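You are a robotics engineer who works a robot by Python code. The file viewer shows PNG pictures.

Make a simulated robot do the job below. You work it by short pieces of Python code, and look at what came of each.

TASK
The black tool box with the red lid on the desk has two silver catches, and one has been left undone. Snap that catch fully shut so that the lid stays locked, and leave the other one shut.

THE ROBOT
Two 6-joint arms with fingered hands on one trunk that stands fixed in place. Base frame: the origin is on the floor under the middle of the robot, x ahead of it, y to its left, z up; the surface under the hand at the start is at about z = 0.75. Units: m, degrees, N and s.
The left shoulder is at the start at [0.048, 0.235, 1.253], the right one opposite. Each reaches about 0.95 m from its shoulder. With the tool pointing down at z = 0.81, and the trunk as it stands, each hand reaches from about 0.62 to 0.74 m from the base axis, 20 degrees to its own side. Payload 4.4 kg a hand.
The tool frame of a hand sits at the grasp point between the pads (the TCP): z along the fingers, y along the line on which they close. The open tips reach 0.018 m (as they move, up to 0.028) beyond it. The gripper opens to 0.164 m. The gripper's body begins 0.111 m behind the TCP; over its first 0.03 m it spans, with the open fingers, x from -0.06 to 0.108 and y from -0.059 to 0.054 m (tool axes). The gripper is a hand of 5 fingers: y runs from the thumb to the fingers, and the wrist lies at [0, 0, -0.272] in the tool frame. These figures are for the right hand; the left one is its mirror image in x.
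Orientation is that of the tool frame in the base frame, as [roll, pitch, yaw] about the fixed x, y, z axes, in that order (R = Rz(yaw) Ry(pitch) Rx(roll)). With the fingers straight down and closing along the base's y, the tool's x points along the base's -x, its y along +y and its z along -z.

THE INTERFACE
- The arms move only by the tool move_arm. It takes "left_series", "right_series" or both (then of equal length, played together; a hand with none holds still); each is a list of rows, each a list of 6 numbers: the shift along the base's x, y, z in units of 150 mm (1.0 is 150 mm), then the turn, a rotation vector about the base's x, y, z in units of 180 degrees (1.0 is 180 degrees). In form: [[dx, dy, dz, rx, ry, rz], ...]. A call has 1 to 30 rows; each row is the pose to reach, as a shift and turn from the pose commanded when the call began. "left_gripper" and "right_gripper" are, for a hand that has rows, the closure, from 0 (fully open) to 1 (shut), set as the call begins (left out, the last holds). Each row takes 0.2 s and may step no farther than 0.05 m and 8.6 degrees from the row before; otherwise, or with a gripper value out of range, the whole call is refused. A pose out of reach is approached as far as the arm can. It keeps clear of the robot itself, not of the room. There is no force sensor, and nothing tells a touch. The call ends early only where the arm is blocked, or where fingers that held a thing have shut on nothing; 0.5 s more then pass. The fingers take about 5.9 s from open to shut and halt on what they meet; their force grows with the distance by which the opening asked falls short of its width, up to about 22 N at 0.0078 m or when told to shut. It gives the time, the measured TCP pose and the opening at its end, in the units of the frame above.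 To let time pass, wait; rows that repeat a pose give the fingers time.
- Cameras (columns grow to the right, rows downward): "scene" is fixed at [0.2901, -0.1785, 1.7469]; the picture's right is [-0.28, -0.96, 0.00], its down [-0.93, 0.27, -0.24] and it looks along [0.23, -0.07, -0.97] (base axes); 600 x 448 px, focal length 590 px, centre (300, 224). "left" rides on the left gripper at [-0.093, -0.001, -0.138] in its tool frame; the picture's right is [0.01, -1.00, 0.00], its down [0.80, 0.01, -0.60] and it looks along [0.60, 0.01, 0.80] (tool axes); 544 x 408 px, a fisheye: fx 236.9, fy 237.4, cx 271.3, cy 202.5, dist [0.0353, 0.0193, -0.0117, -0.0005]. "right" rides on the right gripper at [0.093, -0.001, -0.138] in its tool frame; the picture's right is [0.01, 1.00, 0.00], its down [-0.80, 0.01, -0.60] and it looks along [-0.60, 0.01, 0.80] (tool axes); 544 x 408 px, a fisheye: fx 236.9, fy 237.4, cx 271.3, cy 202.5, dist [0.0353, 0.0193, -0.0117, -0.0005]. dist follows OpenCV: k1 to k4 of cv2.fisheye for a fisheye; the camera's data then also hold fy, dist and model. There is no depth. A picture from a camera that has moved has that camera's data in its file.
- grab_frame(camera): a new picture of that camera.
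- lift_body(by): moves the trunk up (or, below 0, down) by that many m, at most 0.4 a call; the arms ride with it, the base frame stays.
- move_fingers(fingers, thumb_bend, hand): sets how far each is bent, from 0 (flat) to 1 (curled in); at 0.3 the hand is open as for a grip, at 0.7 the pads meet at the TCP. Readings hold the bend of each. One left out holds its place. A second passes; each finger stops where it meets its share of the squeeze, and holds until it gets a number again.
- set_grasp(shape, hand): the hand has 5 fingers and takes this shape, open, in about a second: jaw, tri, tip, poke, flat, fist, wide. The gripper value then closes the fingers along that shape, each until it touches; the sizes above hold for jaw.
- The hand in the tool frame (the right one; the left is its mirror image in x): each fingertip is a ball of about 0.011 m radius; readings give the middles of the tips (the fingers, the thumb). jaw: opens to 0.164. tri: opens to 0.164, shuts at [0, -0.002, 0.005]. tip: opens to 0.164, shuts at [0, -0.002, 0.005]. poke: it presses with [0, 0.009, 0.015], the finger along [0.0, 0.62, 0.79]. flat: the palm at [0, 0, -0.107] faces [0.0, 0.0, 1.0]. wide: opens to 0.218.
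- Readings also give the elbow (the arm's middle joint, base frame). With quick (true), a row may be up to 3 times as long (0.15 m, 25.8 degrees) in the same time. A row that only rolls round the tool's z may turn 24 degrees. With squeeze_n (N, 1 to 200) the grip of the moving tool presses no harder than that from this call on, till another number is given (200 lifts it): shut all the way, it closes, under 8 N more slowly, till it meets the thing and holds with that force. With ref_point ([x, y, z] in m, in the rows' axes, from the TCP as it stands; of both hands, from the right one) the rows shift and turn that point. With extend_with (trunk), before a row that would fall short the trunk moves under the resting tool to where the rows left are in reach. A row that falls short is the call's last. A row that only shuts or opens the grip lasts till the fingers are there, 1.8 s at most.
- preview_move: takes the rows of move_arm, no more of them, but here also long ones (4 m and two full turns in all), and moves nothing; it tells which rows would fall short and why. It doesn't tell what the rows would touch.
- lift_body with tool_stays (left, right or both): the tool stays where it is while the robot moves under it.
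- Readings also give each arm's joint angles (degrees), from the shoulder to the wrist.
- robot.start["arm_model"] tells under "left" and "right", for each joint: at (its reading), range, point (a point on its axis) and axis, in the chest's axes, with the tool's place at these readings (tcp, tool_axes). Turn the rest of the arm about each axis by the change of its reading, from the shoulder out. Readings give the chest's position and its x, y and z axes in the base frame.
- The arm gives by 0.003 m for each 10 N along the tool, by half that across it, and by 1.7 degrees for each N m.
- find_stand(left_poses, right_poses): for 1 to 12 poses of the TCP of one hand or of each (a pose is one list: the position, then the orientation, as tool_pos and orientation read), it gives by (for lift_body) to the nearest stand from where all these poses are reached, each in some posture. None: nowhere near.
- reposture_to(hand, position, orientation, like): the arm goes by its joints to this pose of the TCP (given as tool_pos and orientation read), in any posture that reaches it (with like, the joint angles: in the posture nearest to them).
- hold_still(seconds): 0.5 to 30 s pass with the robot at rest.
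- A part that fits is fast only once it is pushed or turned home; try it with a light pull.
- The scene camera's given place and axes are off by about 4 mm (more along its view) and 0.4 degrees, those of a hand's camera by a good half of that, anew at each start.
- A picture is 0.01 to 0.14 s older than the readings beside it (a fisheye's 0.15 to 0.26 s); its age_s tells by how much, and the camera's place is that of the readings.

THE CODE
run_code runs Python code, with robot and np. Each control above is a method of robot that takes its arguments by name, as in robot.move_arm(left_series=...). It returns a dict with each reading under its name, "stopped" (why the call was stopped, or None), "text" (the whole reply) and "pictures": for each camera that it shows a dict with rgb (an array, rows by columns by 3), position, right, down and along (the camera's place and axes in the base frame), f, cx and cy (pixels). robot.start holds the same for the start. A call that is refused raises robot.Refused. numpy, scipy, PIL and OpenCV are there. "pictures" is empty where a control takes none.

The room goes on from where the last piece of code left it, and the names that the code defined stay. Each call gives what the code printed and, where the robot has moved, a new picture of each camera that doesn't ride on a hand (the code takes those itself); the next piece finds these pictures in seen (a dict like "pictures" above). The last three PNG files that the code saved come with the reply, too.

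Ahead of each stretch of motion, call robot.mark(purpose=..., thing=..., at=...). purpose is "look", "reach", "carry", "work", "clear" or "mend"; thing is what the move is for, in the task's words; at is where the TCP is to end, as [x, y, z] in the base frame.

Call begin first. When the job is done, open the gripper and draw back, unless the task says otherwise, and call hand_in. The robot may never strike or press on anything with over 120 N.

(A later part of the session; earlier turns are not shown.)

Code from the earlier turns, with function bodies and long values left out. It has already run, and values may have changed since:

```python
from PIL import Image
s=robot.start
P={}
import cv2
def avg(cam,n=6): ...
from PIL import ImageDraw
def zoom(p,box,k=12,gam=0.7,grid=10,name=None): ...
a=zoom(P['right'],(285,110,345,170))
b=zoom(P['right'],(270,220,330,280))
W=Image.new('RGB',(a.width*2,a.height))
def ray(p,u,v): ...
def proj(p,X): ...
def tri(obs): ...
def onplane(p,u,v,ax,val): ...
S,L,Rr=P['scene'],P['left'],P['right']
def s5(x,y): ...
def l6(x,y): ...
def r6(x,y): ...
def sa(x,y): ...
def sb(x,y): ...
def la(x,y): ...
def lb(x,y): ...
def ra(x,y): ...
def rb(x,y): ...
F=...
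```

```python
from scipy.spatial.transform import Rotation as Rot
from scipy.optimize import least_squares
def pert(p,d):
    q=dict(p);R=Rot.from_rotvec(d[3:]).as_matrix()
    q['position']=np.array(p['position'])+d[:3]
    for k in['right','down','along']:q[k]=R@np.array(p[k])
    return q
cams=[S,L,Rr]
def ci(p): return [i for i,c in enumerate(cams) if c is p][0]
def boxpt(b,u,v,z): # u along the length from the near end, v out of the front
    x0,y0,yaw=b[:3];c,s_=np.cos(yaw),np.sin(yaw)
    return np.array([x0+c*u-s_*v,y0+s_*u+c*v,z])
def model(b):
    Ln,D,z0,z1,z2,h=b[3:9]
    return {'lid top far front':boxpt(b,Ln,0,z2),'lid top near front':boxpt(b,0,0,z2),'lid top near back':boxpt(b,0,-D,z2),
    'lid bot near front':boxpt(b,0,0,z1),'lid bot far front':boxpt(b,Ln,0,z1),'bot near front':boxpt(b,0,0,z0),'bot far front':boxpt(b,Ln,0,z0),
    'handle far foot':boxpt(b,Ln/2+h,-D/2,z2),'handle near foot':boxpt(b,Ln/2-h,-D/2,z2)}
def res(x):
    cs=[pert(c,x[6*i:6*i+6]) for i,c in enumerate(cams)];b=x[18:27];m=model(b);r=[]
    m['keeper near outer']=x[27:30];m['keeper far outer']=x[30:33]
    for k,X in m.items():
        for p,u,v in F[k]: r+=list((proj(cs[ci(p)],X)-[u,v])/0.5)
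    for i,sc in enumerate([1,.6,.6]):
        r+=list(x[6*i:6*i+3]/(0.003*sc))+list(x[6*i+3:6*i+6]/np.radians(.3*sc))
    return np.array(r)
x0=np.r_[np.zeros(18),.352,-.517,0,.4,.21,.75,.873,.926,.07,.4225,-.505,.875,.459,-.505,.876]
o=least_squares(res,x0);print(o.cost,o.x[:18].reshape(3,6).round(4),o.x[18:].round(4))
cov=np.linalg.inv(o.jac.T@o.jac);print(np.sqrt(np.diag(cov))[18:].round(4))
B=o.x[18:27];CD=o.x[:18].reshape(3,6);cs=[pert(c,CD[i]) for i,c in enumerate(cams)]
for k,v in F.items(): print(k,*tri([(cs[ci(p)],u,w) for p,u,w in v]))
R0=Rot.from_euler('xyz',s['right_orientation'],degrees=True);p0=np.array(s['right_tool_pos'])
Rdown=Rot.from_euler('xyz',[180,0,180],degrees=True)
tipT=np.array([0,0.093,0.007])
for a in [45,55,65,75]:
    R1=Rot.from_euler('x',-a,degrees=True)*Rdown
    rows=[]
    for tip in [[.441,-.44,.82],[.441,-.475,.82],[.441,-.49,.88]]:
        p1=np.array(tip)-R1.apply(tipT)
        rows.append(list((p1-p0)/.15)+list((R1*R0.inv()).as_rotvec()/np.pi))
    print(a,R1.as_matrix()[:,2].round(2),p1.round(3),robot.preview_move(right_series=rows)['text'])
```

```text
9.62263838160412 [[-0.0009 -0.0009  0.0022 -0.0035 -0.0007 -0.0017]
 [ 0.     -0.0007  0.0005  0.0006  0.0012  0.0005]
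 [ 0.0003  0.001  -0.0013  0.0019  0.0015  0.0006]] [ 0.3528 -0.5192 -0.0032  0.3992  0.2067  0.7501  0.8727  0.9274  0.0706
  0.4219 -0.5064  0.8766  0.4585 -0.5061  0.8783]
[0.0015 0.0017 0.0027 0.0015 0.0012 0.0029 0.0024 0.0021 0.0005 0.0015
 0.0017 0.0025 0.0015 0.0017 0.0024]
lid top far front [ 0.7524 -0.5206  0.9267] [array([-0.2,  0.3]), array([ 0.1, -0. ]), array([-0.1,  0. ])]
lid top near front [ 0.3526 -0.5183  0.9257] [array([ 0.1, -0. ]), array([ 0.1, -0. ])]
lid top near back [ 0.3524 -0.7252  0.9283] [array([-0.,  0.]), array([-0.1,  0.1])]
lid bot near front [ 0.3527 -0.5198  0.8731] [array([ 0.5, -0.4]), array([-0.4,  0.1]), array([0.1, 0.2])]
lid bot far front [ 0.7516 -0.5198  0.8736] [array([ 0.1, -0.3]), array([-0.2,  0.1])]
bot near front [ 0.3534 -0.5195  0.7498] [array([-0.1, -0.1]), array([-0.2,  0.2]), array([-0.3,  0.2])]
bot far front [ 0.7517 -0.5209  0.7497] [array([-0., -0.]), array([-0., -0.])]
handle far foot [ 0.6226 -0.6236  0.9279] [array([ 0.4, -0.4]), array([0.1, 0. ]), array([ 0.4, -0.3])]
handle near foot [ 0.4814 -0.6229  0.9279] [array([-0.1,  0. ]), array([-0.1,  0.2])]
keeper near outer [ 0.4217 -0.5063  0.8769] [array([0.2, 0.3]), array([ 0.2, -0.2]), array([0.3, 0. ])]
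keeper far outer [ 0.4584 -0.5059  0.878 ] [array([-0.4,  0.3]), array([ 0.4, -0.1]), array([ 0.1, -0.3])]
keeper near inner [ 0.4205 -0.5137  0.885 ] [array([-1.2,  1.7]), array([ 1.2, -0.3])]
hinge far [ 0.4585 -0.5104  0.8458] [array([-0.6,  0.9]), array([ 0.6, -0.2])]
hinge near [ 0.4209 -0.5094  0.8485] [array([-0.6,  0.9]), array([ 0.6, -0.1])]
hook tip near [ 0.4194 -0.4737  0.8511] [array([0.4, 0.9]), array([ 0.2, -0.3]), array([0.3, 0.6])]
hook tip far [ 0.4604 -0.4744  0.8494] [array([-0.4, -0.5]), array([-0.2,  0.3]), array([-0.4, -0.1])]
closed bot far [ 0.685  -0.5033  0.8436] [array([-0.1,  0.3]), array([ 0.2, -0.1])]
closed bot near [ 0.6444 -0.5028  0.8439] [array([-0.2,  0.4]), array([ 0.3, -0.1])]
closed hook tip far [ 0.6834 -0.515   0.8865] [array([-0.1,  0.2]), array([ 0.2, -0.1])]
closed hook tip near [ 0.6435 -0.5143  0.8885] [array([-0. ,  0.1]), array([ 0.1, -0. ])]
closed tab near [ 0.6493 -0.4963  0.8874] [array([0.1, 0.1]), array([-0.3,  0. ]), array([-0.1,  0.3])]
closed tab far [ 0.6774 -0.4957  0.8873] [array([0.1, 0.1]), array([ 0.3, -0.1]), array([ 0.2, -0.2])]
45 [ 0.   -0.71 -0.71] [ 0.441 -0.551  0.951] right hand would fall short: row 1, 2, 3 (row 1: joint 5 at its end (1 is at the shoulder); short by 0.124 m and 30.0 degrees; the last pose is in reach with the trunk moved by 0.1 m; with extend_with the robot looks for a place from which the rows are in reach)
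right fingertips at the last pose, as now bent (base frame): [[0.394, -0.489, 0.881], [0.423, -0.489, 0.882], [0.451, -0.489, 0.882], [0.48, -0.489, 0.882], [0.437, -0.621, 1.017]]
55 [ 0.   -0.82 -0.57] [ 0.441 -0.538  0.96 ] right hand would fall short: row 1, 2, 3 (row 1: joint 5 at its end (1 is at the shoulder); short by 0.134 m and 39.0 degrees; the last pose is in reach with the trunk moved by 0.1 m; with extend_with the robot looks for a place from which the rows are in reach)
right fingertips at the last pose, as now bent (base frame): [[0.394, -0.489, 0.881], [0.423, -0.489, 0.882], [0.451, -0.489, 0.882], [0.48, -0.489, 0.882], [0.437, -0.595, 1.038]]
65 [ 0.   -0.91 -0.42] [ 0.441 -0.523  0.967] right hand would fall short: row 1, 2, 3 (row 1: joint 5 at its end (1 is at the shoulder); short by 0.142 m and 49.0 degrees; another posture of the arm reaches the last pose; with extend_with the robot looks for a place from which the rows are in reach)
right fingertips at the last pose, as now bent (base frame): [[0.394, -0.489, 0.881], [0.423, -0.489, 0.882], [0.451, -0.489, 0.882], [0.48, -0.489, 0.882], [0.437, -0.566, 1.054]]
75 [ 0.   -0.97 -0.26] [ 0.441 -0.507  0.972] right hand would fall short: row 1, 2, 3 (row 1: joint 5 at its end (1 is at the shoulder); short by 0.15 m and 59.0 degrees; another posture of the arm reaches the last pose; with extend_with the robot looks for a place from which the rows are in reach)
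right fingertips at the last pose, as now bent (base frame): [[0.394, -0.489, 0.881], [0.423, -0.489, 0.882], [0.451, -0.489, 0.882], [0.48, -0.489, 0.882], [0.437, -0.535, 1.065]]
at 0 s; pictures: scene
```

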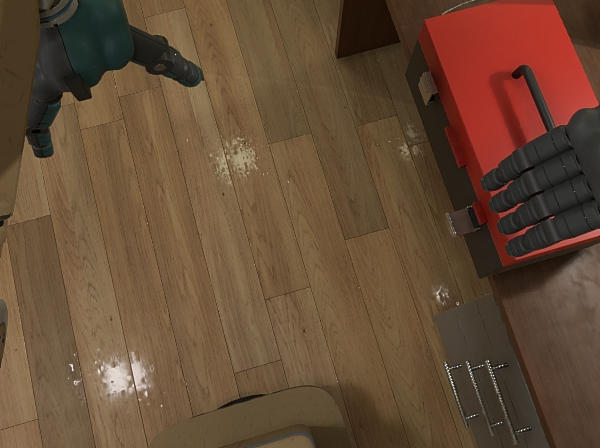

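```python
AM=s['arm_model'];Cp=np.array(s['chest position']);Ca=np.array(s['chest axes']).T
def fk(h,q,dz=0,allp=False):
    m=AM[h];T=np.eye(4);pts=[]
    for i in range(7):
        ax=np.array(m['axis'][i]);pt=np.array(m['point'][i])
        pts.append(Cp+[0,0,dz]+Ca@(T[:3,:3]@pt+T[:3,3]))
        if np.linalg.norm(ax)<.5: continue
        R=Rot.from_rotvec(ax/np.linalg.norm(ax)*np.radians(q[i]-m['at'][i])).as_matrix()
        M=np.eye(4);M[:3,:3]=R;M[:3,3]=pt-R@pt;T=T@M
    p=Cp+[0,0,dz]+Ca@(T[:3,:3]@np.array(m['tcp'])+T[:3,3]);R=Rot.from_matrix(Ca@T[:3,:3]@np.array(m['tool_axes']).T)
    return (p,R,np.array(pts)) if allp else (p,R)
idx=[0,1,3,4,5,6]
def ik(h,p,R,q0,dz=0):
    rg=np.array(AM[h]['range'])[idx]
    def f(x):
        q=np.zeros(7);q[idx]=x;a,b=fk(h,q,dz);return np.r_[a-p,0.3*(b*R.inv()).as_rotvec()]
    o=least_squares(f,np.clip(np.array(q0)[idx],rg[:,0]+.01,rg[:,1]-.01),bounds=(rg[:,0],rg[:,1]))
    q=np.zeros(7);q[idx]=o.x;return q,np.linalg.norm(o.fun)
for h in['left','right']:
    p,R=fk(h,AM[h]['at']);print(p.round(4),R.as_euler('xyz',degrees=True).round(1))
np.set_printoptions(suppress=True,linewidth=160)
for h,dzs in [('right',[0,.1]),('left',[0,-.1])]:
  for dz in dzs:
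    for yaw in [0,15,30]:
      for a in [35,45,55,65,75]:
        R1=Rot.from_euler('z',yaw,degrees=True)*Rot.from_euler('x',-a,degrees=True)*Rdown
        out=[]
        for tip in [[.441,-.475,.82],[.441,-.49,.88]]:
            p1=np.array(tip)-R1.apply(tipT);q,e=ik(h,p1,R1,AM[h]['at'],dz);out+=[q.round(0),round(e,3)]
        print(h,dz,yaw,a,*out)
```

```text
[ 0.6569 -0.0466  1.1009] [-179.9    0.2 -180. ]
[ 0.39   -0.5581  1.0724] [-179.8    0.2  180. ]
right 0 0 35 [  12.   46.    0.  109. -164.  115.   93.] 0.031 [-39. 147.   0. 114. -95.  41. 137.] 0.063
right 0 0 45 [ -43.  147.    0.  122. -116.   43.  157.] 0.114 [ -37.  147.    0.  121. -106.   48.  148.] 0.087
right 0 0 55 [ -42.  147.    0.  127. -123.   51.  164.] 0.142 [ -35.  147.    0.  126. -115.   56.  156.] 0.115
right 0 0 65 [ -41.  147.    0.  131. -129.   60.  168.] 0.173 [ -35.  147.    0.  131. -123.   64.  161.] 0.145
right 0 0 75 [ -42.  147.    0.  135. -135.   68.  171.] 0.207 [ -36.  147.    0.  135. -129.   72.  165.] 0.177
right 0 15 35 [  12.   46.    0.  112. -164.  112.   81.] 0.015 [ -40.  147.    0.  116. -106.   37.  134.] 0.05
right 0 15 45 [ -45.  147.    0.  123. -132.   41.  159.] 0.096 [ -38.  147.    0.  123. -121.   45.  148.] 0.068
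right 0 15 55 [ -45.  147.    0.  129. -140.   52.  166.] 0.119 [ -37.  147.    0.  129. -131.   55.  157.] 0.09
right 0 15 65 [ -45.  147.    0.  134. -147.   62.  170.] 0.146 [ -38.  147.    0.  134. -139.   65.  163.] 0.115
right 0 15 75 [ -47.  147.    0.  137. -152.   72.  172.] 0.175 [ -41.  147.    0.  138. -146.   75.  167.] 0.143
right 0 30 35 [   9.   46.    0.  114. -164.  104.   70.] 0.002 [ -41.  147.    0.  116. -118.   32.  132.] 0.036
right 0 30 45 [ -47.  147.    0.  124. -148.   40.  160.] 0.077 [ -40.  147.    0.  124. -135.   43.  148.] 0.046
right 0 30 55 [ -48.  147.    0.  130. -156.   53.  167.] 0.094 [ -41.  147.    0.  131. -146.   55.  158.] 0.063
right 0 30 65 [ -50.  147.    0.  135. -163.   65.  171.] 0.116 [ -43.  147.    0.  136. -155.   67.  164.] 0.083
right 0 30 75 [ -50.  147.    0.  138. -164.   74.  171.] 0.143 [ -47.  147.    0.  140. -162.   79.  168.] 0.108
right 0.1 0 35 [   9.   42.    0.  101. -164.  106.   92.] 0.051 [  12.   45.    0.  105. -164.  113.   92.] 0.029
right 0.1 0 45 [   6.   45.    0.  107. -164.  108.   93.] 0.095 [   9.   48.    0.  111. -164.  114.   93.] 0.073
right 0.1 0 55 [   4.   48.    0.  113. -164.  110.   95.] 0.141 [ -48.  147.    0.  124. -129.   48.  168.] 0.152
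right 0.1 0 65 [   2.   51.    0.  118. -164.  111.   96.] 0.186 [ -47.  147.    0.  129. -134.   57.  172.] 0.182
right 0.1 0 75 [ -50.  147.    0.  130. -140.   59.  172.] 0.25 [ -47.  147.    0.  132. -138.   65.  172.] 0.216
right 0.1 15 35 [   6.   43.    0.  104. -164.   98.   80.] 0.044 [   9.   46.    0.  108. -164.  105.   81.] 0.021
right 0.1 15 45 [   3.   46.    0.  110. -164.   98.   82.] 0.086 [   5.   50.    0.  114. -164.  104.   83.] 0.062
right 0.1 15 55 [  -1.   50.    0.  116. -164.   98.   84.] 0.128 [ -51.  147.    0.  126. -146.   49.  171.] 0.13
right 0.1 15 65 [ -54.  147.    0.  128. -152.   53.  172.] 0.193 [ -51.  147.    0.  130. -150.   59.  172.] 0.156
right 0.1 15 75 [ -54.  147.    0.  132. -156.   63.  172.] 0.223 [ -51.  147.    0.  134. -154.   68.  172.] 0.186
right 0.1 30 35 [   4.   42.    0.  105. -164.   90.   67.] 0.032 [   6.   46.    0.  110. -164.   97.   69.] 0.009
right 0.1 30 45 [  -1.   46.    0.  112. -164.   87.   71.] 0.07 [ -54.  147.    0.  121. -157.   38.  168.] 0.089
right 0.1 30 55 [  -5.   51.    0.  118. -164.   85.   74.] 0.111 [ -55.  147.    0.  126. -163.   51.  172.] 0.106
right 0.1 30 65 [ -56.  147.    0.  129. -164.   55.  172.] 0.169 [ -54.  147.    0.  131. -164.   61.  172.] 0.129
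right 0.1 30 75 [ -55.  147.    0.  133. -164.   64.  172.] 0.198 [ -53.  147.    0.  135. -164.   70.  172.] 0.157
left 0 0 35 [ 89. -23.   0.   3.  60. -63. 110.] 0.206 [ 97. -23.   0.   3.  61. -66. 117.] 0.202
left 0 0 45 [ 87. -23.   0.   2.  66. -61. 103.] 0.179 [ 95. -23.   0.   2.  67. -63. 111.] 0.176
left 0 0 55 [ 84. -23.   0.   2.  74. -59.  95.] 0.155 [ 92. -23.   0.   2.  74. -61. 103.] 0.154
left 0 0 65 [ 79. -23.   0.   2.  82. -58.  85.] 0.134 [ 88. -23.   0.   2.  82. -60.  94.] 0.135
left 0 0 75 [ 75. -23.   0.   2.  91. -59.  74.] 0.116 [ 83. -23.   0.   2.  91. -60.  83.] 0.121
left 0 15 35 [ 89. -23.   0.   3.  57. -59. 122.] 0.211 [ 98. -23.   0.   3.  58. -62. 130.] 0.206
left 0 15 45 [ 87. -23.   0.   2.  64. -55. 114.] 0.19 [ 96. -23.   0.   2.  64. -58. 123.] 0.187
left 0 15 55 [ 84. -23.   0.   2.  72. -52. 104.] 0.174 [ 93. -23.   0.   2.  71. -55. 113.] 0.173
left 0 15 65 [ 79. -23.   0.   2.  83. -51.  90.] 0.161 [ 88. -23.   0.   2.  81. -53. 101.] 0.163
left 0 15 75 [ 73. -23.   0.   2.  95. -52.  74.] 0.15 [ 82. -23.   0.   2.  92. -52.  84.] 0.156
left 0 30 35 [ 90. -23.   0.   2.  53. -55. 137.] 0.217 [ 99. -23.   0.   2.  53. -59. 144.] 0.213
left 0 30 45 [ 88. -23.   0.   2.  60. -51. 128.] 0.206 [ 97. -23.   0.   2.  58. -54. 137.] 0.202
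left 0 30 55 [ 84. -23.   0.   2.  69. -46. 115.] 0.199 [ 94. -23.   0.   2.  66. -50. 127.] 0.197
left 0 30 65 [ 78. -23.   0.   2.  83. -44.  95.] 0.195 [ 89. -23.   0.   2.  77. -46. 111.] 0.198
left 0 30 75 [ 71. -23.   0.   2. 100. -45.  71.] 0.191 [ 82. -23.   0.   2.  93. -45.  87.] 0.199
left -0.1 0 35 [102. -23.   0.   3.  61. -68. 121.] 0.178 [110. -23.   0.   3.  62. -70. 128.] 0.168
left -0.1 0 45 [100. -23.   0.   2.  67. -65. 115.] 0.153 [108. -23.   0.   2.  68. -67. 123.] 0.143
left -0.1 0 55 [ 97. -23.   0.   2.  73. -62. 108.] 0.132 [105. -23.   0.   2.  74. -63. 116.] 0.124
left -0.1 0 65 [ 93. -23.   0.   2.  81. -60.  99.] 0.118 [101. -23.   0.   2.  81. -61. 107.] 0.111
left -0.1 0 75 [ 87. -23.   0.   2.  91. -60.  87.] 0.107 [ 96. -23.   0.   2.  91. -60.  95.] 0.104
left -0.1 15 35 [103. -23.   0.   2.  58. -64. 134.] 0.183 [110. -23.   0.   3.  58. -67. 141.] 0.173
left -0.1 15 45 [101. -23.   0.   2.  63. -60. 128.] 0.165 [109. -23.   0.   2.  63. -62. 136.] 0.155
left -0.1 15 55 [ 98. -23.   0.   2.  69. -57. 120.] 0.154 [107. -23.   0.   2.  69. -58. 129.] 0.144
left -0.1 15 65 [ 93. -23.   0.   2.  79. -54. 107.] 0.149 [103. -23.   0.   2.  77. -54. 118.] 0.142
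left -0.1 15 75 [ 87. -23.   0.   2.  91. -53.  91.] 0.148 [ 97. -23.   0.   2.  88. -52. 102.] 0.145
left -0.1 30 35 [104. -23.   0.   2.  53. -62. 149.] 0.19 [112. -23.   0.   3.  53. -64. 156.] 0.18
left -0.1 30 45 [103. -23.   0.   2.  57. -57. 143.] 0.181 [111. -23.   0.   2.  56. -60. 151.] 0.17
left -0.1 30 55 [100. -23.   0.   2.  63. -52. 135.] 0.18 [109. -23.   0.   2.  61. -55. 145.] 0.169
left -0.1 30 65 [ 95. -23.   0.   2.  73. -47. 120.] 0.186 [106. -23.   0.   2.  68. -50. 134.] 0.177
left -0.1 30 75 [ 88. -23.   0.   2.  90. -45.  96.] 0.193 [ 99. -23.   0.   2.  82. -45. 115.] 0.189
at 0 s; pictures: none, as the robot has not moved
```

```python
def sdbox(Pt,lo,hi):
    c=(np.array(lo)+hi)/2;h=(np.array(hi)-lo)/2;q=np.abs(Pt-c)-h
    return np.linalg.norm(np.maximum(q,0),axis=-1)+np.minimum(q.max(-1),0)
OB=[([.352,-.726,.75],[.753,-.519,.928]),([.475,-.63,.92],[.63,-.616,.97]),([-.4,-1.3,0],[1.1,-.535,.75]),([.515,-.52,.87],[.59,-.505,.885]),([.643,-.52,.84],[.686,-.495,.89])]
def clr(Pt): return np.min([sdbox(Pt,*b) for b in OB],axis=0)
def grid(lo,hi,n=5): return np.stack(np.meshgrid(*[np.linspace(a,b,n) for a,b in zip(lo,hi)]),-1).reshape(-1,3)
HP=np.r_[grid([-.064,-.059,-.173],[.064,.06,-.1]),grid([-.056,0,-.11],[.056,.087,-.035]),grid([.06,-.035,-.19],[.125,.035,-.111],3),grid([-.045,-.045,-.31],[.045,.045,-.17],3)]
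dT=np.array([0,.62,.79]);dT/=np.linalg.norm(dT);ballT=np.array([0,.009,.015])-.011*dT
q0=np.array(AM['right']['at']);out=[]
for az in [-60,-45,-30,-15,0]:
  for el in [0,15,30,45,60]:
    z=np.array([np.cos(np.radians(el))*np.cos(np.radians(az)),np.cos(np.radians(el))*np.sin(np.radians(az)),-np.sin(np.radians(el))])
    yr=np.cross(z,[0,0,1]);yr/=np.linalg.norm(yr);up=np.cross(yr,z)
    for ro in [0,30,60,90,120]:
        y=np.cos(np.radians(ro))*yr+np.sin(np.radians(ro))*up
        R1=Rot.from_matrix(np.c_[np.cross(y,z),y,z]);d=R1.apply(dT)
        if d[1]>-.55 or d[2]<-.45: continue
        cl=min(clr(R1.apply(HP-ballT)+t).min() for t in [np.array([.44,-.478,.81]),np.array([.44,-.495,.877])])
        if cl<0.012: continue
        p1=np.array([.44,-.478,.81])-R1.apply(ballT);rv=(R1*R0.inv()).as_rotvec()
        q=q0;em=0
        for f in np.linspace(.2,1,5):
            q,e=ik('right',p0+(p1-p0)*f,Rot.from_rotvec(rv*f)*R0,q);em=max(em,e)
        print(az,el,ro,'d',d.round(2),'x',R1.as_matrix()[:,0].round(2),'cl',round(cl,3),'rot',round(np.degrees(np.linalg.norm(rv))),q.round(0),round(e,3),round(em,3))
```

```text
-60 0 0 d [-0.14 -0.99 -0.  ] x [-0.  0.  1.] cl 0.018 rot 139 [ -15.   70.    0.  134. -164.   86.   -0.] 0.265 0.265
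-60 0 30 d [-0.07 -0.95  0.31] x [0.43 0.25 0.87] cl 0.018 rot 159 [ -15.   70.    0.  134. -164.   86.  -31.] 0.265 0.265
-60 0 60 d [ 0.13 -0.84  0.53] x [0.75 0.43 0.5 ] cl 0.018 rot 180 [ -15.   70.    0.  134. -164.   85.  -60.] 0.266 0.266
-60 0 90 d [ 0.39 -0.68  0.62] x [0.87 0.5  0.  ] cl 0.032 rot 159 [-11.  -4.   0.  95. -98. -57.  98.] 0.0 0.152
-60 15 30 d [-0.04 -0.99  0.09] x [0.55 0.06 0.84] cl 0.012 rot 156 [ -12.   61.    0.  131. -164.   86.  -37.] 0.202 0.202
-60 15 90 d [ 0.46 -0.8   0.39] x [0.87 0.5  0.  ] cl 0.021 rot 156 [-60. 147.   0. 135.   7. -70. 172.] 0.2 0.2
-60 15 120 d [ 0.72 -0.62  0.31] x [ 0.69  0.55 -0.48] cl 0.028 rot 133 [-11.  -3.   0. 108. -71. -59.  44.] 0.0 0.187
-60 30 120 d [ 0.74 -0.67  0.07] x [ 0.63  0.65 -0.43] cl 0.018 rot 129 [   0.   39.    0.  107. -164.   73.  172.] 0.282 0.282
-45 0 90 d [ 0.56 -0.56  0.62] x [0.71 0.71 0.  ] cl 0.014 rot 149 [-19.   2.   0. 101. -98. -40. 104.] 0.0 0.08
at 0 s; pictures: none, as the robot has not moved
```

```python
def toolcam(p,pos,R):
    q=dict(p);q['position']=R.inv().apply(np.array(p['position'])-pos)
    for k in['right','down','along']:q[k]=R.inv().apply(p[k])
    return q
TC=toolcam(Rr,p0,R0)
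def rect(p,org,e1,e2,r1,r2,res=0.00025,gam=.6,step=.01):
    a=np.arange(r1[0],r1[1],res);b=np.arange(r2[1],r2[0],-res);A,Bb=np.meshgrid(a,b)
    X=np.array(org)+A[...,None]*np.array(e1)+Bb[...,None]*np.array(e2)-p['position']
    x,y,z=X@p['right'],X@p['down'],X@p['along']
    if p.get('model')=='fisheye':
        r=np.hypot(x,y);t=np.arctan2(r,z);k=p['dist'];rd=t*(1+k[0]*t**2+k[1]*t**4+k[2]*t**6+k[3]*t**8)
        u,v=p['cx']+p['f']*rd*x/r,p['cy']+p['fy']*rd*y/r
    else: u,v=p['cx']+p['f']*x/z,p['cy']+p['f']*y/z
    im=(255*(p['rgb']/255.)**gam).astype(np.uint8)
    I=Image.fromarray(cv2.remap(im,u.astype('f'),v.astype('f'),cv2.INTER_CUBIC));d=ImageDraw.Draw(I)
    for g in np.arange(np.ceil(r1[0]/step),r1[1]/step):
        X=(g*step-r1[0])/res;d.text((X,0),'%d'%round(g*step*1000),fill=(255,255,0))
        for h in np.arange(np.ceil(r2[0]/step),r2[1]/step):
            Y=(r2[1]-h*step)/res;d.ellipse([X-1,Y-1,X+1,Y+1],fill=(255,255,0));d.text((0,Y-5),'%d'%round(h*step*1000),fill=(255,255,0))
    return I
rect(TC,[.043,0,0],[0,1,0],[0,0,1],(0,.14),(-.13,.03),res=.0002).save('a.png')
rect(TC,[0,0,0],[0,1,0],[0,0,1],(-.14,0),(-.13,.03),res=.0002).save('b.png')
zoom(S,(10,0,220,170),k=5,grid=20,name='c.png')
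```

```text
at 0 s; pictures: a.png, b.png, c.png
```

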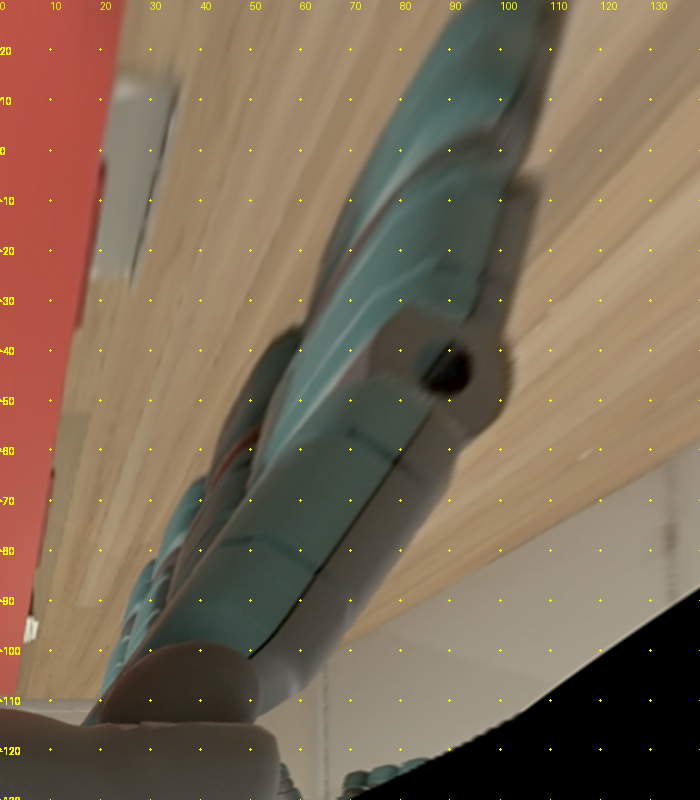

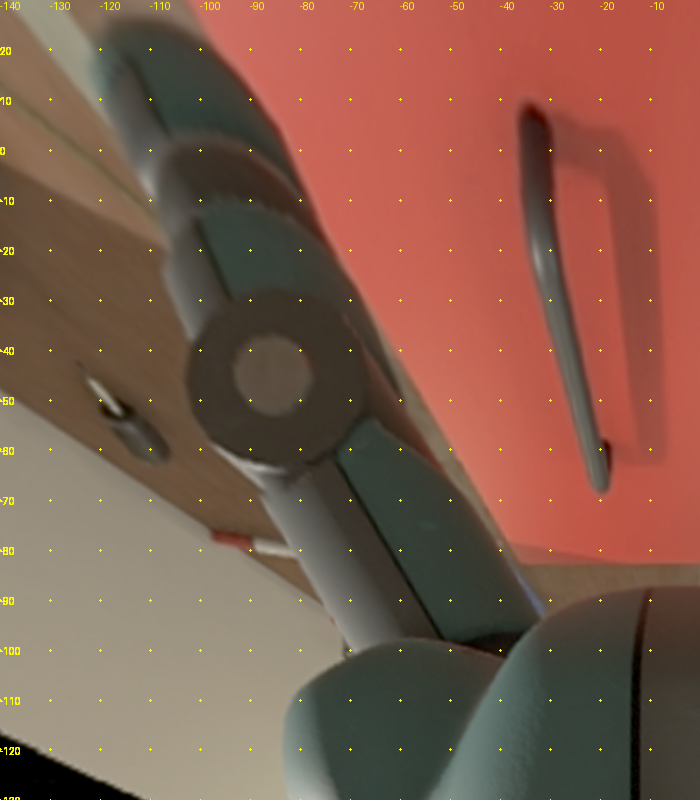

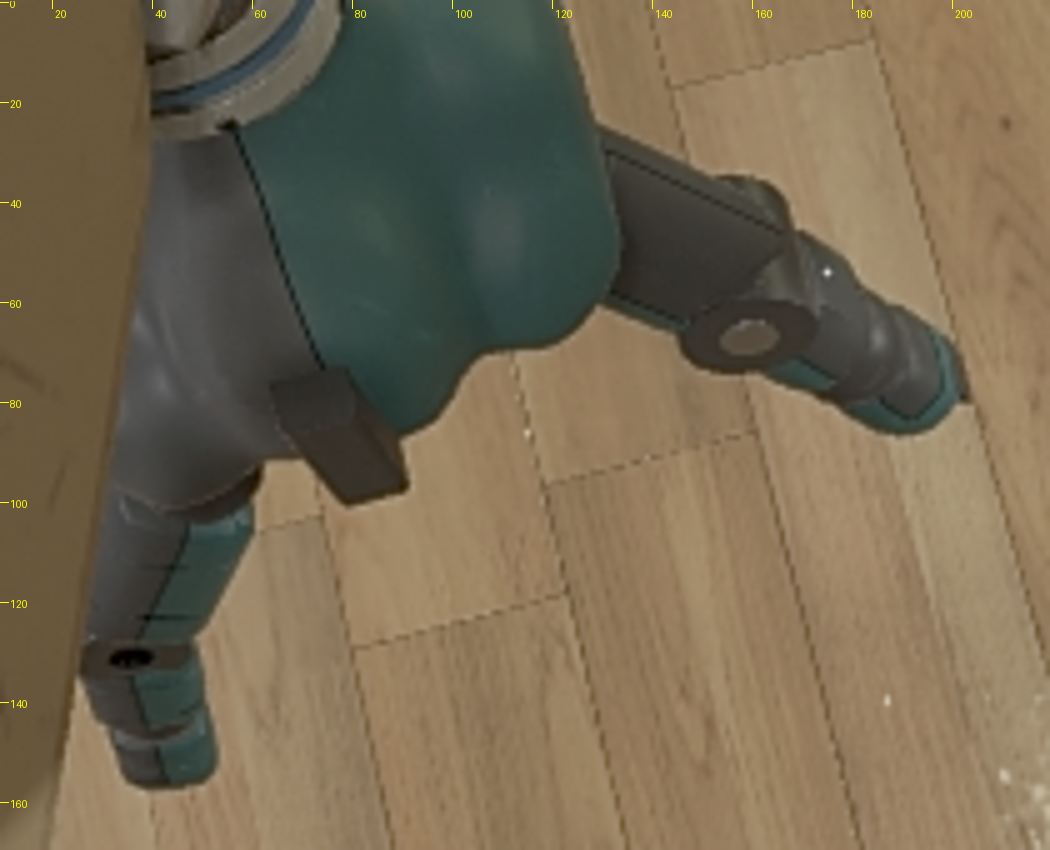

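```python
def seg(a,b,n=5): return np.linspace(a,b,n)
BODY=np.r_[grid([-.064,-.059,-.173],[.064,.056,-.105]),grid([.06,-.02,-.165],[.112,.02,-.111],3),grid([-.045,-.045,-.31],[.045,.045,-.17],3)]
FING=[np.r_[seg([x,.035,-.11],[x,.069,-.065]),seg([x,.069,-.065],[x,.093,.007])] for x in [.043,.014,-.014,-.043]]+[np.r_[seg([0,-.045,-.11],[0,-.072,-.06]),seg([0,-.072,-.06],[0,-.096,.003])]]
import time;t0=time.time()
res_=[]
for name,fi in [('thumb',4),('index',0)]:
  ball=FING[fi][-1];dd=FING[fi][-1]-FING[fi][-2];dd/=np.linalg.norm(dd)
  oth=np.concatenate([f for i,f in enumerate(FING) if i!=fi])
  for az in [-90,-75,-60,-45,-30,-15]:
    for el in [0,15,30,45,60]:
      z=np.array([np.cos(np.radians(el))*np.cos(np.radians(az)),np.cos(np.radians(el))*np.sin(np.radians(az)),-np.sin(np.radians(el))])
      yr=np.cross(z,[0,0,1]);yr/=np.linalg.norm(yr);up=np.cross(yr,z)
      for ro in [180,210,240,270,300]:
        y=np.cos(np.radians(ro))*yr+np.sin(np.radians(ro))*up
        R1=Rot.from_matrix(np.c_[np.cross(y,z),y,z]);d=R1.apply(dd)
        if d[1]>-.55 or d[2]<-.65: continue
        ts=[np.array([.44,-.478,.81]),np.array([.44,-.495,.877])]
        cl=min(min(clr(R1.apply(BODY-ball)+t).min(),clr(R1.apply(oth-ball)+t).min()-.012) for t in ts)
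        if cl<0.01: continue
        p1=ts[0]-R1.apply(ball);rv=(R1*R0.inv()).as_rotvec()
        q=q0;em=0
        for f in np.linspace(.25,1,4):
            q,e=ik('right',p0+(p1-p0)*f,Rot.from_rotvec(rv*f)*R0,q);em=max(em,e)
            if e>.03:break
        if e>.03: continue
        q2,e2=ik('right',ts[1]-R1.apply(ball),R1,q)
        print(name,az,el,ro,'d',d.round(2),'x',R1.as_matrix()[:,0].round(2),'cl',round(cl,3),'rot',round(np.degrees(np.linalg.norm(rv))),q.round(0),round(e,3),round(em,3),q2.round(0),round(e2,3))
print(time.time()-t0)
```

```text
6.682336330413818
at 0 s; pictures: none, as the robot has not moved
```

```python
def mkR(az,el,ro):
    z=np.array([np.cos(np.radians(el))*np.cos(np.radians(az)),np.cos(np.radians(el))*np.sin(np.radians(az)),-np.sin(np.radians(el))])
    yr=np.cross(z,[0,0,1]);yr/=np.linalg.norm(yr);up=np.cross(yr,z)
    y=np.cos(np.radians(ro))*yr+np.sin(np.radians(ro))*up
    return Rot.from_matrix(np.c_[np.cross(y,z),y,z])
t0=time.time()
ts=[np.array([.44,-.478,.81]),np.array([.44,-.495,.877])]
for name,fi in [('thumb',4),('index',0)]:
  ball=FING[fi][-1];dd=FING[fi][-1]-FING[fi][-2];dd/=np.linalg.norm(dd)
  oth=np.concatenate([f for i,f in enumerate(FING) if i!=fi])
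  for az in [-90,-70,-50,-30]:
    for el in [10,30,50]:
      for ro in [180,225,270]:
        R1=mkR(az,el,ro);d=R1.apply(dd)
        if d[1]>-.55 or d[2]<-.75: continue
        cl=min(min(clr(R1.apply(BODY-ball)+t).min(),clr(R1.apply(oth-ball)+t).min()-.012) for t in ts)
        if cl<0.005: continue
        rv=(R1*R0.inv()).as_rotvec();o_=[]
        for dz,qs in [(0,[-10,0,0,100,-100,-55,-70]),(-.12,[15,55,0,110,-150,100,70]),(-.25,[15,70,0,110,-140,100,70])]:
            q,e=ik('right',ts[0]-R1.apply(ball),R1,qs,dz)
            if e<.003:
                q2,e2=ik('right',ts[1]-R1.apply(ball),R1,q,dz)
                if e2<.003:o_+=[dz,q.round(0)]
        print(name,az,el,ro,'d',d.round(2),'cl',round(cl,3),'rot',round(np.degrees(np.linalg.norm(rv))),*o_)
print(time.time()-t0)
```

```text
thumb -90 10 225 d [-0.25 -0.96  0.09] cl 0.026 rot 90 0 [ 27.   1.   0.  47. -76. -93. -26.]
thumb -90 10 270 d [-0.   -0.98  0.19] cl 0.057 rot 80 0 [ 15.  -2.   0.  59. -81. -92. -71.]
thumb -90 30 225 d [-0.25 -0.94 -0.25] cl 0.06 rot 74 0 [ 22.   1.   0.  72. -58. -96. -44.]
thumb -90 30 270 d [-0.   -0.99 -0.16] cl 0.109 rot 60 0 [ 11.  -4.   0.  83. -64. -94. -90.]
thumb -90 50 225 d [-0.25 -0.79 -0.55] cl 0.08 rot 60 0 [  22.    8.    0.   87.  -33. -107.  -51.]
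thumb -90 50 270 d [-0.   -0.87 -0.49] cl 0.12 rot 40
thumb -70 10 180 d [-0.02 -0.99 -0.16] cl 0.051 rot 102 0 [ 11.  -4.   0.  82. -83. -74.  -4.]
thumb -70 10 225 d [ 0.09 -0.99  0.09] cl 0.075 rot 83 0 [  7.  -5.   0.  74. -88. -72. -37.]
thumb -70 10 270 d [ 0.34 -0.92  0.19] cl 0.04 rot 82 0 [ -2.  -5.   0.  79. -90. -69. -78.]
thumb -70 30 180 d [-0.06 -0.88 -0.47] cl 0.038 rot 90 0 [ 13.   1.   0.  95. -56. -85. -22.]
thumb -70 30 225 d [ 0.08 -0.96 -0.25] cl 0.113 rot 65 0 [  6.  -5.   0.  93. -62. -78. -61.]
thumb -70 30 270 d [ 0.34 -0.93 -0.16] cl 0.09 rot 63 0 [  -6.   -8.    0.  100.  -64.  -72. -105.]
thumb -70 50 180 d [-0.13 -0.69 -0.72] cl 0.024 rot 79 0 [  18.   13.    0.  100.  -25. -102.  -25.]
thumb -70 50 225 d [ 0.03 -0.83 -0.55] cl 0.108 rot 47 0 [ 10.   3.   0. 104. -35. -97. -71.]
thumb -70 50 270 d [ 0.3  -0.82 -0.49] cl 0.094 rot 45 0 [  -2.   -1.    0.  113.  -38.  -93. -119.]
thumb -50 10 180 d [ 0.32 -0.93 -0.16] cl 0.115 rot 92 0 [ -6.  -8.   0.  99. -82. -48. -12.]
thumb -50 10 225 d [ 0.43 -0.9   0.09] cl 0.103 rot 80 0 [ -9.  -6.   0.  90. -91. -47. -41.]
thumb -50 10 270 d [ 0.63 -0.75  0.19] cl 0.022 rot 88 0 [-16.  -1.   0.  90. -92. -44. -77.]
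thumb -50 30 180 d [ 0.25 -0.85 -0.47] cl 0.101 rot 77 0 [ -1.  -2.   0. 111. -47. -67. -39.]
thumb -50 30 225 d [ 0.41 -0.88 -0.25] cl 0.111 rot 60 0 [-10.  -7.   0. 108. -53. -57. -78.]
thumb -50 30 270 d [ 0.63 -0.76 -0.16] cl 0.065 rot 71 0 [ -19.   -3.    0.  111.  -51.  -52. -119.]
thumb -50 50 180 d [ 0.11 -0.69 -0.72] cl 0.081 rot 63 0 [  8.  12.   0. 113. -19. -94. -42.]
thumb -50 50 225 d [ 0.32 -0.77 -0.55] cl 0.107 rot 41 0 [ -2.   3.   0. 117. -27. -86. -90.]
thumb -50 50 270 d [ 0.56 -0.67 -0.49] cl 0.063 rot 56 0 [ -14.    7.    0.  124.  -22.  -82. -133.]
thumb -30 10 180 d [ 0.62 -0.77 -0.16] cl 0.106 rot 85 0 [-19.  -3.   0. 110. -67. -25. -22.]
thumb -30 10 225 d [ 0.71 -0.7   0.09] cl 0.071 rot 81 0 [-21.   1.   0.  99. -91. -24. -37.]
thumb -30 30 180 d [ 0.52 -0.71 -0.47] cl 0.1 rot 67 0 [-14.   3.   0. 122. -26. -54. -56.]
thumb -30 30 225 d [ 0.68 -0.69 -0.25] cl 0.079 rot 62 0 [-22.   2.   0. 117. -29. -42. -96.]
thumb -30 50 180 d [ 0.34 -0.61 -0.72] cl 0.083 rot 50 0 [ -2.  18.   0. 123.  -4. -86. -55.]
thumb -30 50 225 d [ 0.56 -0.61 -0.55] cl 0.075 rot 43 0 [ -13.   13.    0.  126.   -8.  -77. -102.]
index -70 10 225 d [ 0.52 -0.76 -0.38] cl 0.016 rot 83 0 [ -8.  -2.   0. 118. -74. -72. -69.]
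index -70 10 270 d [ 0.3  -0.83 -0.48] cl 0.022 rot 82 0 [   4.   -3.    0.  106.  -77.  -75. -112.]
index -70 30 270 d [ 0.23 -0.62 -0.75] cl 0.022 rot 63 0 [  11.   13.    0.  112.  -44.  -96. -121.]
index -50 10 270 d [ 0.57 -0.67 -0.48] cl 0.031 rot 88 0 [ -10.   -2.    0.  119.  -63.  -54. -122.]
2.487412691116333
at 0 s; pictures: none, as the robot has not moved
```

```python
from scipy.optimize import minimize
rg=np.array(AM['right']['range'])[idx]
for name,ball,dd in [('thumb',np.array([0,-.096,.003]),np.array([0,-.36,.93])),('wide',np.array([0,-.124,-.014]),np.array([0,-.6,.8])),('poke',ballT,dT),('index',np.array([.043,.093,.007]),np.array([0,.31,.95])),('index.7',np.array([.043,.011,.007]),np.array([0,-.5,.866]))]:
  for dz in [0,-.1,-.2,-.3]:
    def F_(x):
        q=np.zeros(7);q[idx]=x;p,R=fk('right',q,dz)
        return np.r_[100*(p+R.apply(ball)-ts[0]),R.apply(dd)-[0,-1,0],.3*(R*R0.inv()).as_rotvec()]
    best=None
    for j7 in [100,-50]:
        o=least_squares(F_,[10,55,105,-150,95,j7],bounds=(rg[:,0]+3,rg[:,1]-3),max_nfev=150)
        if best is None or o.cost<best.cost:best=o
    q=np.zeros(7);q[idx]=best.x;p,R=fk('right',q,dz)
    print(name,dz,q.round(0),'d',R.apply(dd).round(2),'z',R.as_matrix()[:,2].round(2),'y',R.as_matrix()[:,1].round(2),round(np.degrees((R*R0.inv()).magnitude())))
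```

```text
thumb 0 [   8.   28.    0.  117. -161.  112.   98.] d [ 0.17 -0.51 -0.84] z [ 0.17 -0.17 -0.97] y [-0.02  0.98 -0.18] 14
thumb -0.1 [   7.   34.    0.  133. -161.  112.  108.] d [ 0.36 -0.57 -0.73] z [ 0.41 -0.24 -0.88] y [ 0.07  0.97 -0.24] 29
thumb -0.2 [  15.   44.    0.  141. -161.  112.  143.] d [ 0.43 -0.62 -0.66] z [ 0.64 -0.32 -0.7 ] y [0.47 0.88 0.02] 54
thumb -0.3 [  28.   70.    0.  141. -123.  112.  147.] d [ 0.46 -0.58 -0.66] z [ 0.58 -0.25 -0.77] y [ 0.22  0.96 -0.15] 41
wide 0 [   9.   24.    0.  114. -161.  112.  100.] d [ 0.12 -0.68 -0.72] z [ 0.15 -0.11 -0.98] y [-0.    0.99 -0.11] 11
wide -0.1 [   8.   30.    0.  131. -161.  112.  108.] d [ 0.28 -0.73 -0.62] z [ 0.4  -0.18 -0.9 ] y [ 0.06  0.98 -0.16] 26
wide -0.2 [  13.   38.    0.  141. -161.  112.  124.] d [ 0.36 -0.77 -0.53] z [ 0.62 -0.24 -0.75] y [ 0.23  0.97 -0.12] 43
wide -0.3 [  28.   64.    0.  141. -125.  112.  144.] d [ 0.38 -0.73 -0.56] z [ 0.6  -0.18 -0.78] y [ 0.17  0.98 -0.1 ] 40
poke 0 [   3.   40.    0.  118. -161.  102.  -51.] d [-0.08 -0.8  -0.6 ] z [ 0.27 -0.34 -0.9 ] y [-0.48 -0.86  0.18] 154
poke -0.1 [   6.   46.    0.  130. -161.  112.  -43.] d [-0.05 -0.85 -0.52] z [ 0.36 -0.44 -0.82] y [-0.54 -0.82  0.2 ] 152
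poke -0.2 [   8.   62.    0.  141. -154.  112.  -26.] d [ 0.04 -0.88 -0.47] z [ 0.52 -0.5  -0.69] y [-0.6  -0.79  0.13] 149
poke -0.3 [  21.   82.    0.  141. -130.  112.  -13.] d [ 0.03 -0.89 -0.45] z [ 0.52 -0.52 -0.68] y [-0.61 -0.78  0.13] 148
index 0 [  -1.   49.    0.  122. -161.  112.  169.] d [ 0.39 -0.38 -0.84] z [ 0.11 -0.52 -0.85] y [ 0.92  0.37 -0.11] 73
index -0.1 [  -3.   63.    0.  137. -161.  112.  169.] d [ 0.56 -0.45 -0.7 ] z [ 0.31 -0.65 -0.69] y [ 0.83  0.54 -0.12] 70
index -0.2 [   5.   86.    0.  141. -142.  112.  169.] d [ 0.59 -0.47 -0.66] z [ 0.39 -0.7  -0.6 ] y [ 0.71  0.64 -0.29] 66
index -0.3 [  17.  102.    0.  141. -127.  112.  169.] d [ 0.61 -0.52 -0.6 ] z [ 0.41 -0.75 -0.52] y [ 0.69  0.63 -0.36] 68
index.7 0 [   9.   40.    0.  112. -161.  103.  108.] d [ 0.14 -0.77 -0.62] z [ 0.27 -0.35 -0.9 ] y [ 0.18  0.93 -0.31] 28
index.7 -0.1 [  12.   47.    0.  125. -161.  112.  116.] d [ 0.19 -0.84 -0.5 ] z [ 0.38 -0.46 -0.8 ] y [ 0.26  0.88 -0.39] 38
index.7 -0.2 [  11.   60.    0.  140. -161.  112.  132.] d [ 0.29 -0.9  -0.34] z [ 0.57 -0.56 -0.6 ] y [ 0.42  0.83 -0.37] 55
index.7 -0.3 [  22.   81.    0.  141. -139.  112.  147.] d [ 0.29 -0.9  -0.31] z [ 0.6  -0.57 -0.56] y [ 0.45  0.82 -0.35] 59
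at 0 s; pictures: none, as the robot has not moved
```

```python
ball=np.array([0,-.096,.0035]);dd=np.array([0,-.36,.93])
R1=mkR(-66,22,255);print(R1.apply(dd),R1.as_euler('xyz',degrees=True))
off=R0.inv().apply(p0-fk('right',q0)[0]);print('model offset',p0-fk('right',q0)[0])
doff=p0-fk('right',q0)[0]
pre=np.array([.430,-.440,.812])
q1,e=ik('right',pre-R1.apply(ball)-doff,R1,[-10,0,0,100,-80,-65,-70]);print(q1.round(1),e)
ALLF=np.concatenate(FING)
def path(c,n=25):
    f=np.linspace(0,1,n)[:,None];C=np.zeros((2,7));C[:,idx]=c.reshape(2,6)
    return q0+(q1-q0)*f+np.sin(np.pi*f)*C[0]+np.sin(2*np.pi*f)*C[1]
def cle(p,R): return min(clr(R.apply(BODY)+p).min(),clr(R.apply(ALLF)+p).min()-.012)
def cost(c):
    Q=path(c,13);T=[fk('right',q) for q in Q];r=[]
    for i in range(1,len(Q)):
        r+=list(T[i][0]-T[i-1][0])+list(.12*(T[i][1]*T[i-1][1].inv()).as_rotvec())+list(.1*np.radians(Q[i]-Q[i-1]))
        r.append(3*max(0,.065-cle(T[i][0]+doff,T[i][1])))
        r.append(.01*max(0,Q[i][3]-128));r.append(.01*max(0,-8-Q[i][1]))
    return np.array(r)
o=least_squares(cost,np.zeros(12),max_nfev=30,x_scale=10);cP=o.x
Q=path(cP,31);T=[fk('right',q,0,True) for q in Q]
for i,(q,(p,R,pts)) in enumerate(zip(Q,T)):
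    print(i,q.round(0),(p+doff).round(3),'thumb',(p+doff+R.apply(ball)).round(3),'cl',round(cle(p+doff,R),3),'elb',pts[3].round(2),round(np.degrees((R*T[max(i-1,0)][1].inv()).magnitude()),1))
rows=[list((p-T[0][0])/.15)+list((R*T[0][1].inv()).as_rotvec()/np.pi) for p,R,_ in T[1:]]
r=robot.preview_move(right_series=rows);print(r['text']);print(r.keys())
```

```text
[ 0.31858462 -0.94463185 -0.02597143] [-112.69852083   13.88493736 -161.73189583]
model offset [ 0.00699959 -0.00451047 -0.00576137]
[ -7.9 -15.7   0.   95.  -82.6 -62.8 -82. ] 2.2686626713325445e-09
0 [  7. 104.   0.  98. -76.  93. 100.] [ 0.397 -0.563  1.067] thumb [ 0.397 -0.659  1.063] cl 0.113 elb [ 0.06 -0.58  1.32] 0.0
1 [  6. 104.   0. 102. -76.  87.  99.] [ 0.415 -0.544  1.057] thumb [ 0.422 -0.64   1.054] cl 0.089 elb [ 0.06 -0.58  1.32] 5.8
2 [  5. 104.   0. 105. -77.  81.  98.] [ 0.431 -0.523  1.048] thumb [ 0.445 -0.618  1.045] cl 0.07 elb [ 0.06 -0.58  1.32] 5.8
3 [  4. 104.   0. 109. -78.  75.  97.] [ 0.445 -0.499  1.039] thumb [ 0.466 -0.593  1.036] cl 0.059 elb [ 0.06 -0.58  1.32] 5.9
4 [  2. 104.   0. 112. -78.  69.  95.] [ 0.455 -0.474  1.028] thumb [ 0.484 -0.566  1.025] cl 0.062 elb [ 0.06 -0.59  1.31] 5.9
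5 [  1. 102.   0. 114. -79.  64.  93.] [ 0.463 -0.448  1.017] thumb [ 0.498 -0.537  1.012] cl 0.073 elb [ 0.06 -0.59  1.3 ] 6.0
6 [ -1. 100.   0. 117. -80.  58.  91.] [ 0.468 -0.423  1.005] thumb [ 0.511 -0.508  0.999] cl 0.06 elb [ 0.06 -0.59  1.29] 6.1
7 [ -3.  98.   0. 119. -81.  53.  87.] [ 0.471 -0.397  0.992] thumb [ 0.52  -0.48   0.985] cl 0.058 elb [ 0.05 -0.59  1.28] 6.2
8 [ -5.  94.   0. 121. -83.  49.  83.] [ 0.472 -0.374  0.98 ] thumb [ 0.527 -0.452  0.972] cl 0.068 elb [ 0.05 -0.6   1.25] 6.2
9 [ -7.  90.   0. 122. -84.  45.  79.] [ 0.472 -0.353  0.968] thumb [ 0.533 -0.427  0.961] cl 0.076 elb [ 0.04 -0.6   1.23] 6.2
10 [ -9.  85.   0. 123. -86.  41.  73.] [ 0.473 -0.335  0.956] thumb [ 0.537 -0.406  0.95 ] cl 0.071 elb [ 0.03 -0.6   1.2 ] 6.1
11 [-12.  79.   0. 123. -88.  37.  67.] [ 0.473 -0.32   0.944] thumb [ 0.54  -0.389  0.941] cl 0.062 elb [ 0.02 -0.59  1.16] 6.0
12 [-14.  73.   0. 123. -89.  34.  60.] [ 0.473 -0.31   0.932] thumb [ 0.542 -0.377  0.933] cl 0.058 elb [-0.   -0.58  1.12] 5.9
13 [-16.  66.   0. 123. -91.  31.  53.] [ 0.474 -0.304  0.92 ] thumb [ 0.542 -0.371  0.926] cl 0.056 elb [-0.02 -0.56  1.09] 5.9
14 [-19.  59.   0. 122. -93.  28.  45.] [ 0.475 -0.301  0.907] thumb [ 0.54  -0.371  0.919] cl 0.054 elb [-0.04 -0.54  1.05] 6.0
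15 [-21.  51.   0. 121. -94.  25.  37.] [ 0.477 -0.302  0.893] thumb [ 0.537 -0.375  0.911] cl 0.058 elb [-0.06 -0.51  1.02] 6.1
16 [-22.  43.   0. 119. -96.  21.  28.] [ 0.477 -0.306  0.878] thumb [ 0.531 -0.382  0.902] cl 0.062 elb [-0.08 -0.48  0.99] 6.4
17 [-24.  36.   0. 118. -97.  18.  19.] [ 0.478 -0.312  0.862] thumb [ 0.523 -0.391  0.893] cl 0.067 elb [-0.1  -0.44  0.96] 6.7
18 [-25.  29.   0. 116. -98.  14.  11.] [ 0.478 -0.319  0.846] thumb [ 0.513 -0.4    0.883] cl 0.076 elb [-0.11 -0.41  0.94] 6.9
19 [-26.  22.   0. 114. -98.  10.   2.] [ 0.477 -0.327  0.831] thumb [ 0.502 -0.409  0.873] cl 0.084 elb [-0.12 -0.37  0.93] 7.2
20 [-26.  15.   0. 112. -99.   6.  -7.] [ 0.477 -0.336  0.816] thumb [ 0.492 -0.417  0.864] cl 0.079 elb [-0.12 -0.33  0.92] 7.4
21 [-26.   9.   0. 110. -99.   1. -16.] [ 0.476 -0.345  0.803] thumb [ 0.481 -0.424  0.857] cl 0.077 elb [-0.12 -0.29  0.91] 7.6
22 [-26.   4.   0. 109. -98.  -4. -24.] [ 0.475 -0.354  0.792] thumb [ 0.472 -0.43   0.85 ] cl 0.077 elb [-0.11 -0.26  0.9 ] 7.7
23 [-25.  -0.   0. 107. -97. -10. -32.] [ 0.474 -0.364  0.781] thumb [ 0.463 -0.435  0.845] cl 0.072 elb [-0.11 -0.23  0.9 ] 7.7
24 [-23.  -4.   0. 105. -96. -17. -40.] [ 0.473 -0.374  0.772] thumb [ 0.456 -0.439  0.84 ] cl 0.068 elb [-0.09 -0.21  0.9 ] 7.7
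25 [-22.  -7.   0. 103. -94. -24. -48.] [ 0.47  -0.383  0.764] thumb [ 0.45  -0.443  0.837] cl 0.064 elb [-0.08 -0.19  0.89] 7.7
26 [-19. -10.   0. 101. -92. -31. -55.] [ 0.466 -0.391  0.757] thumb [ 0.444 -0.446  0.833] cl 0.062 elb [-0.06 -0.18  0.89] 7.7
27 [-17. -12.   0. 100. -90. -39. -62.] [ 0.461 -0.397  0.75 ] thumb [ 0.44  -0.447  0.829] cl 0.06 elb [-0.05 -0.17  0.89] 7.7
28 [-14. -13.   0.  98. -88. -46. -69.] [ 0.454 -0.401  0.742] thumb [ 0.436 -0.448  0.824] cl 0.06 elb [-0.03 -0.16  0.89] 7.8
29 [-11. -15.   0.  97. -85. -55. -75.] [ 0.446 -0.401  0.735] thumb [ 0.433 -0.445  0.819] cl 0.062 elb [-0.01 -0.15  0.89] 7.9
30 [ -8. -16.   0.  95. -83. -63. -82.] [ 0.437 -0.395  0.727] thumb [ 0.43  -0.44   0.812] cl 0.067 elb [ 0.   -0.15  0.89] 8.1
right hand would fall short: row 26, 27, 28, 29, 30 (row 26: the arm would meet the robot's body; short by 0.007 m and 4.0 degrees; the last pose is in reach with the trunk moved by 0.15 m; with extend_with the robot looks for a place from which the rows are in reach)
right fingertips at the last pose, as now bent (base frame): [[0.405, -0.372, 0.633], [0.431, -0.364, 0.64], [0.457, -0.355, 0.646], [0.484, -0.346, 0.653], [0.427, -0.44, 0.813]]
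dict_keys(['stopped', 'text', 'right hand would fall short', 'right fingertips at the last pose, as now bent (base frame)', 'pictures'])
at 0 s; pictures: scene
```

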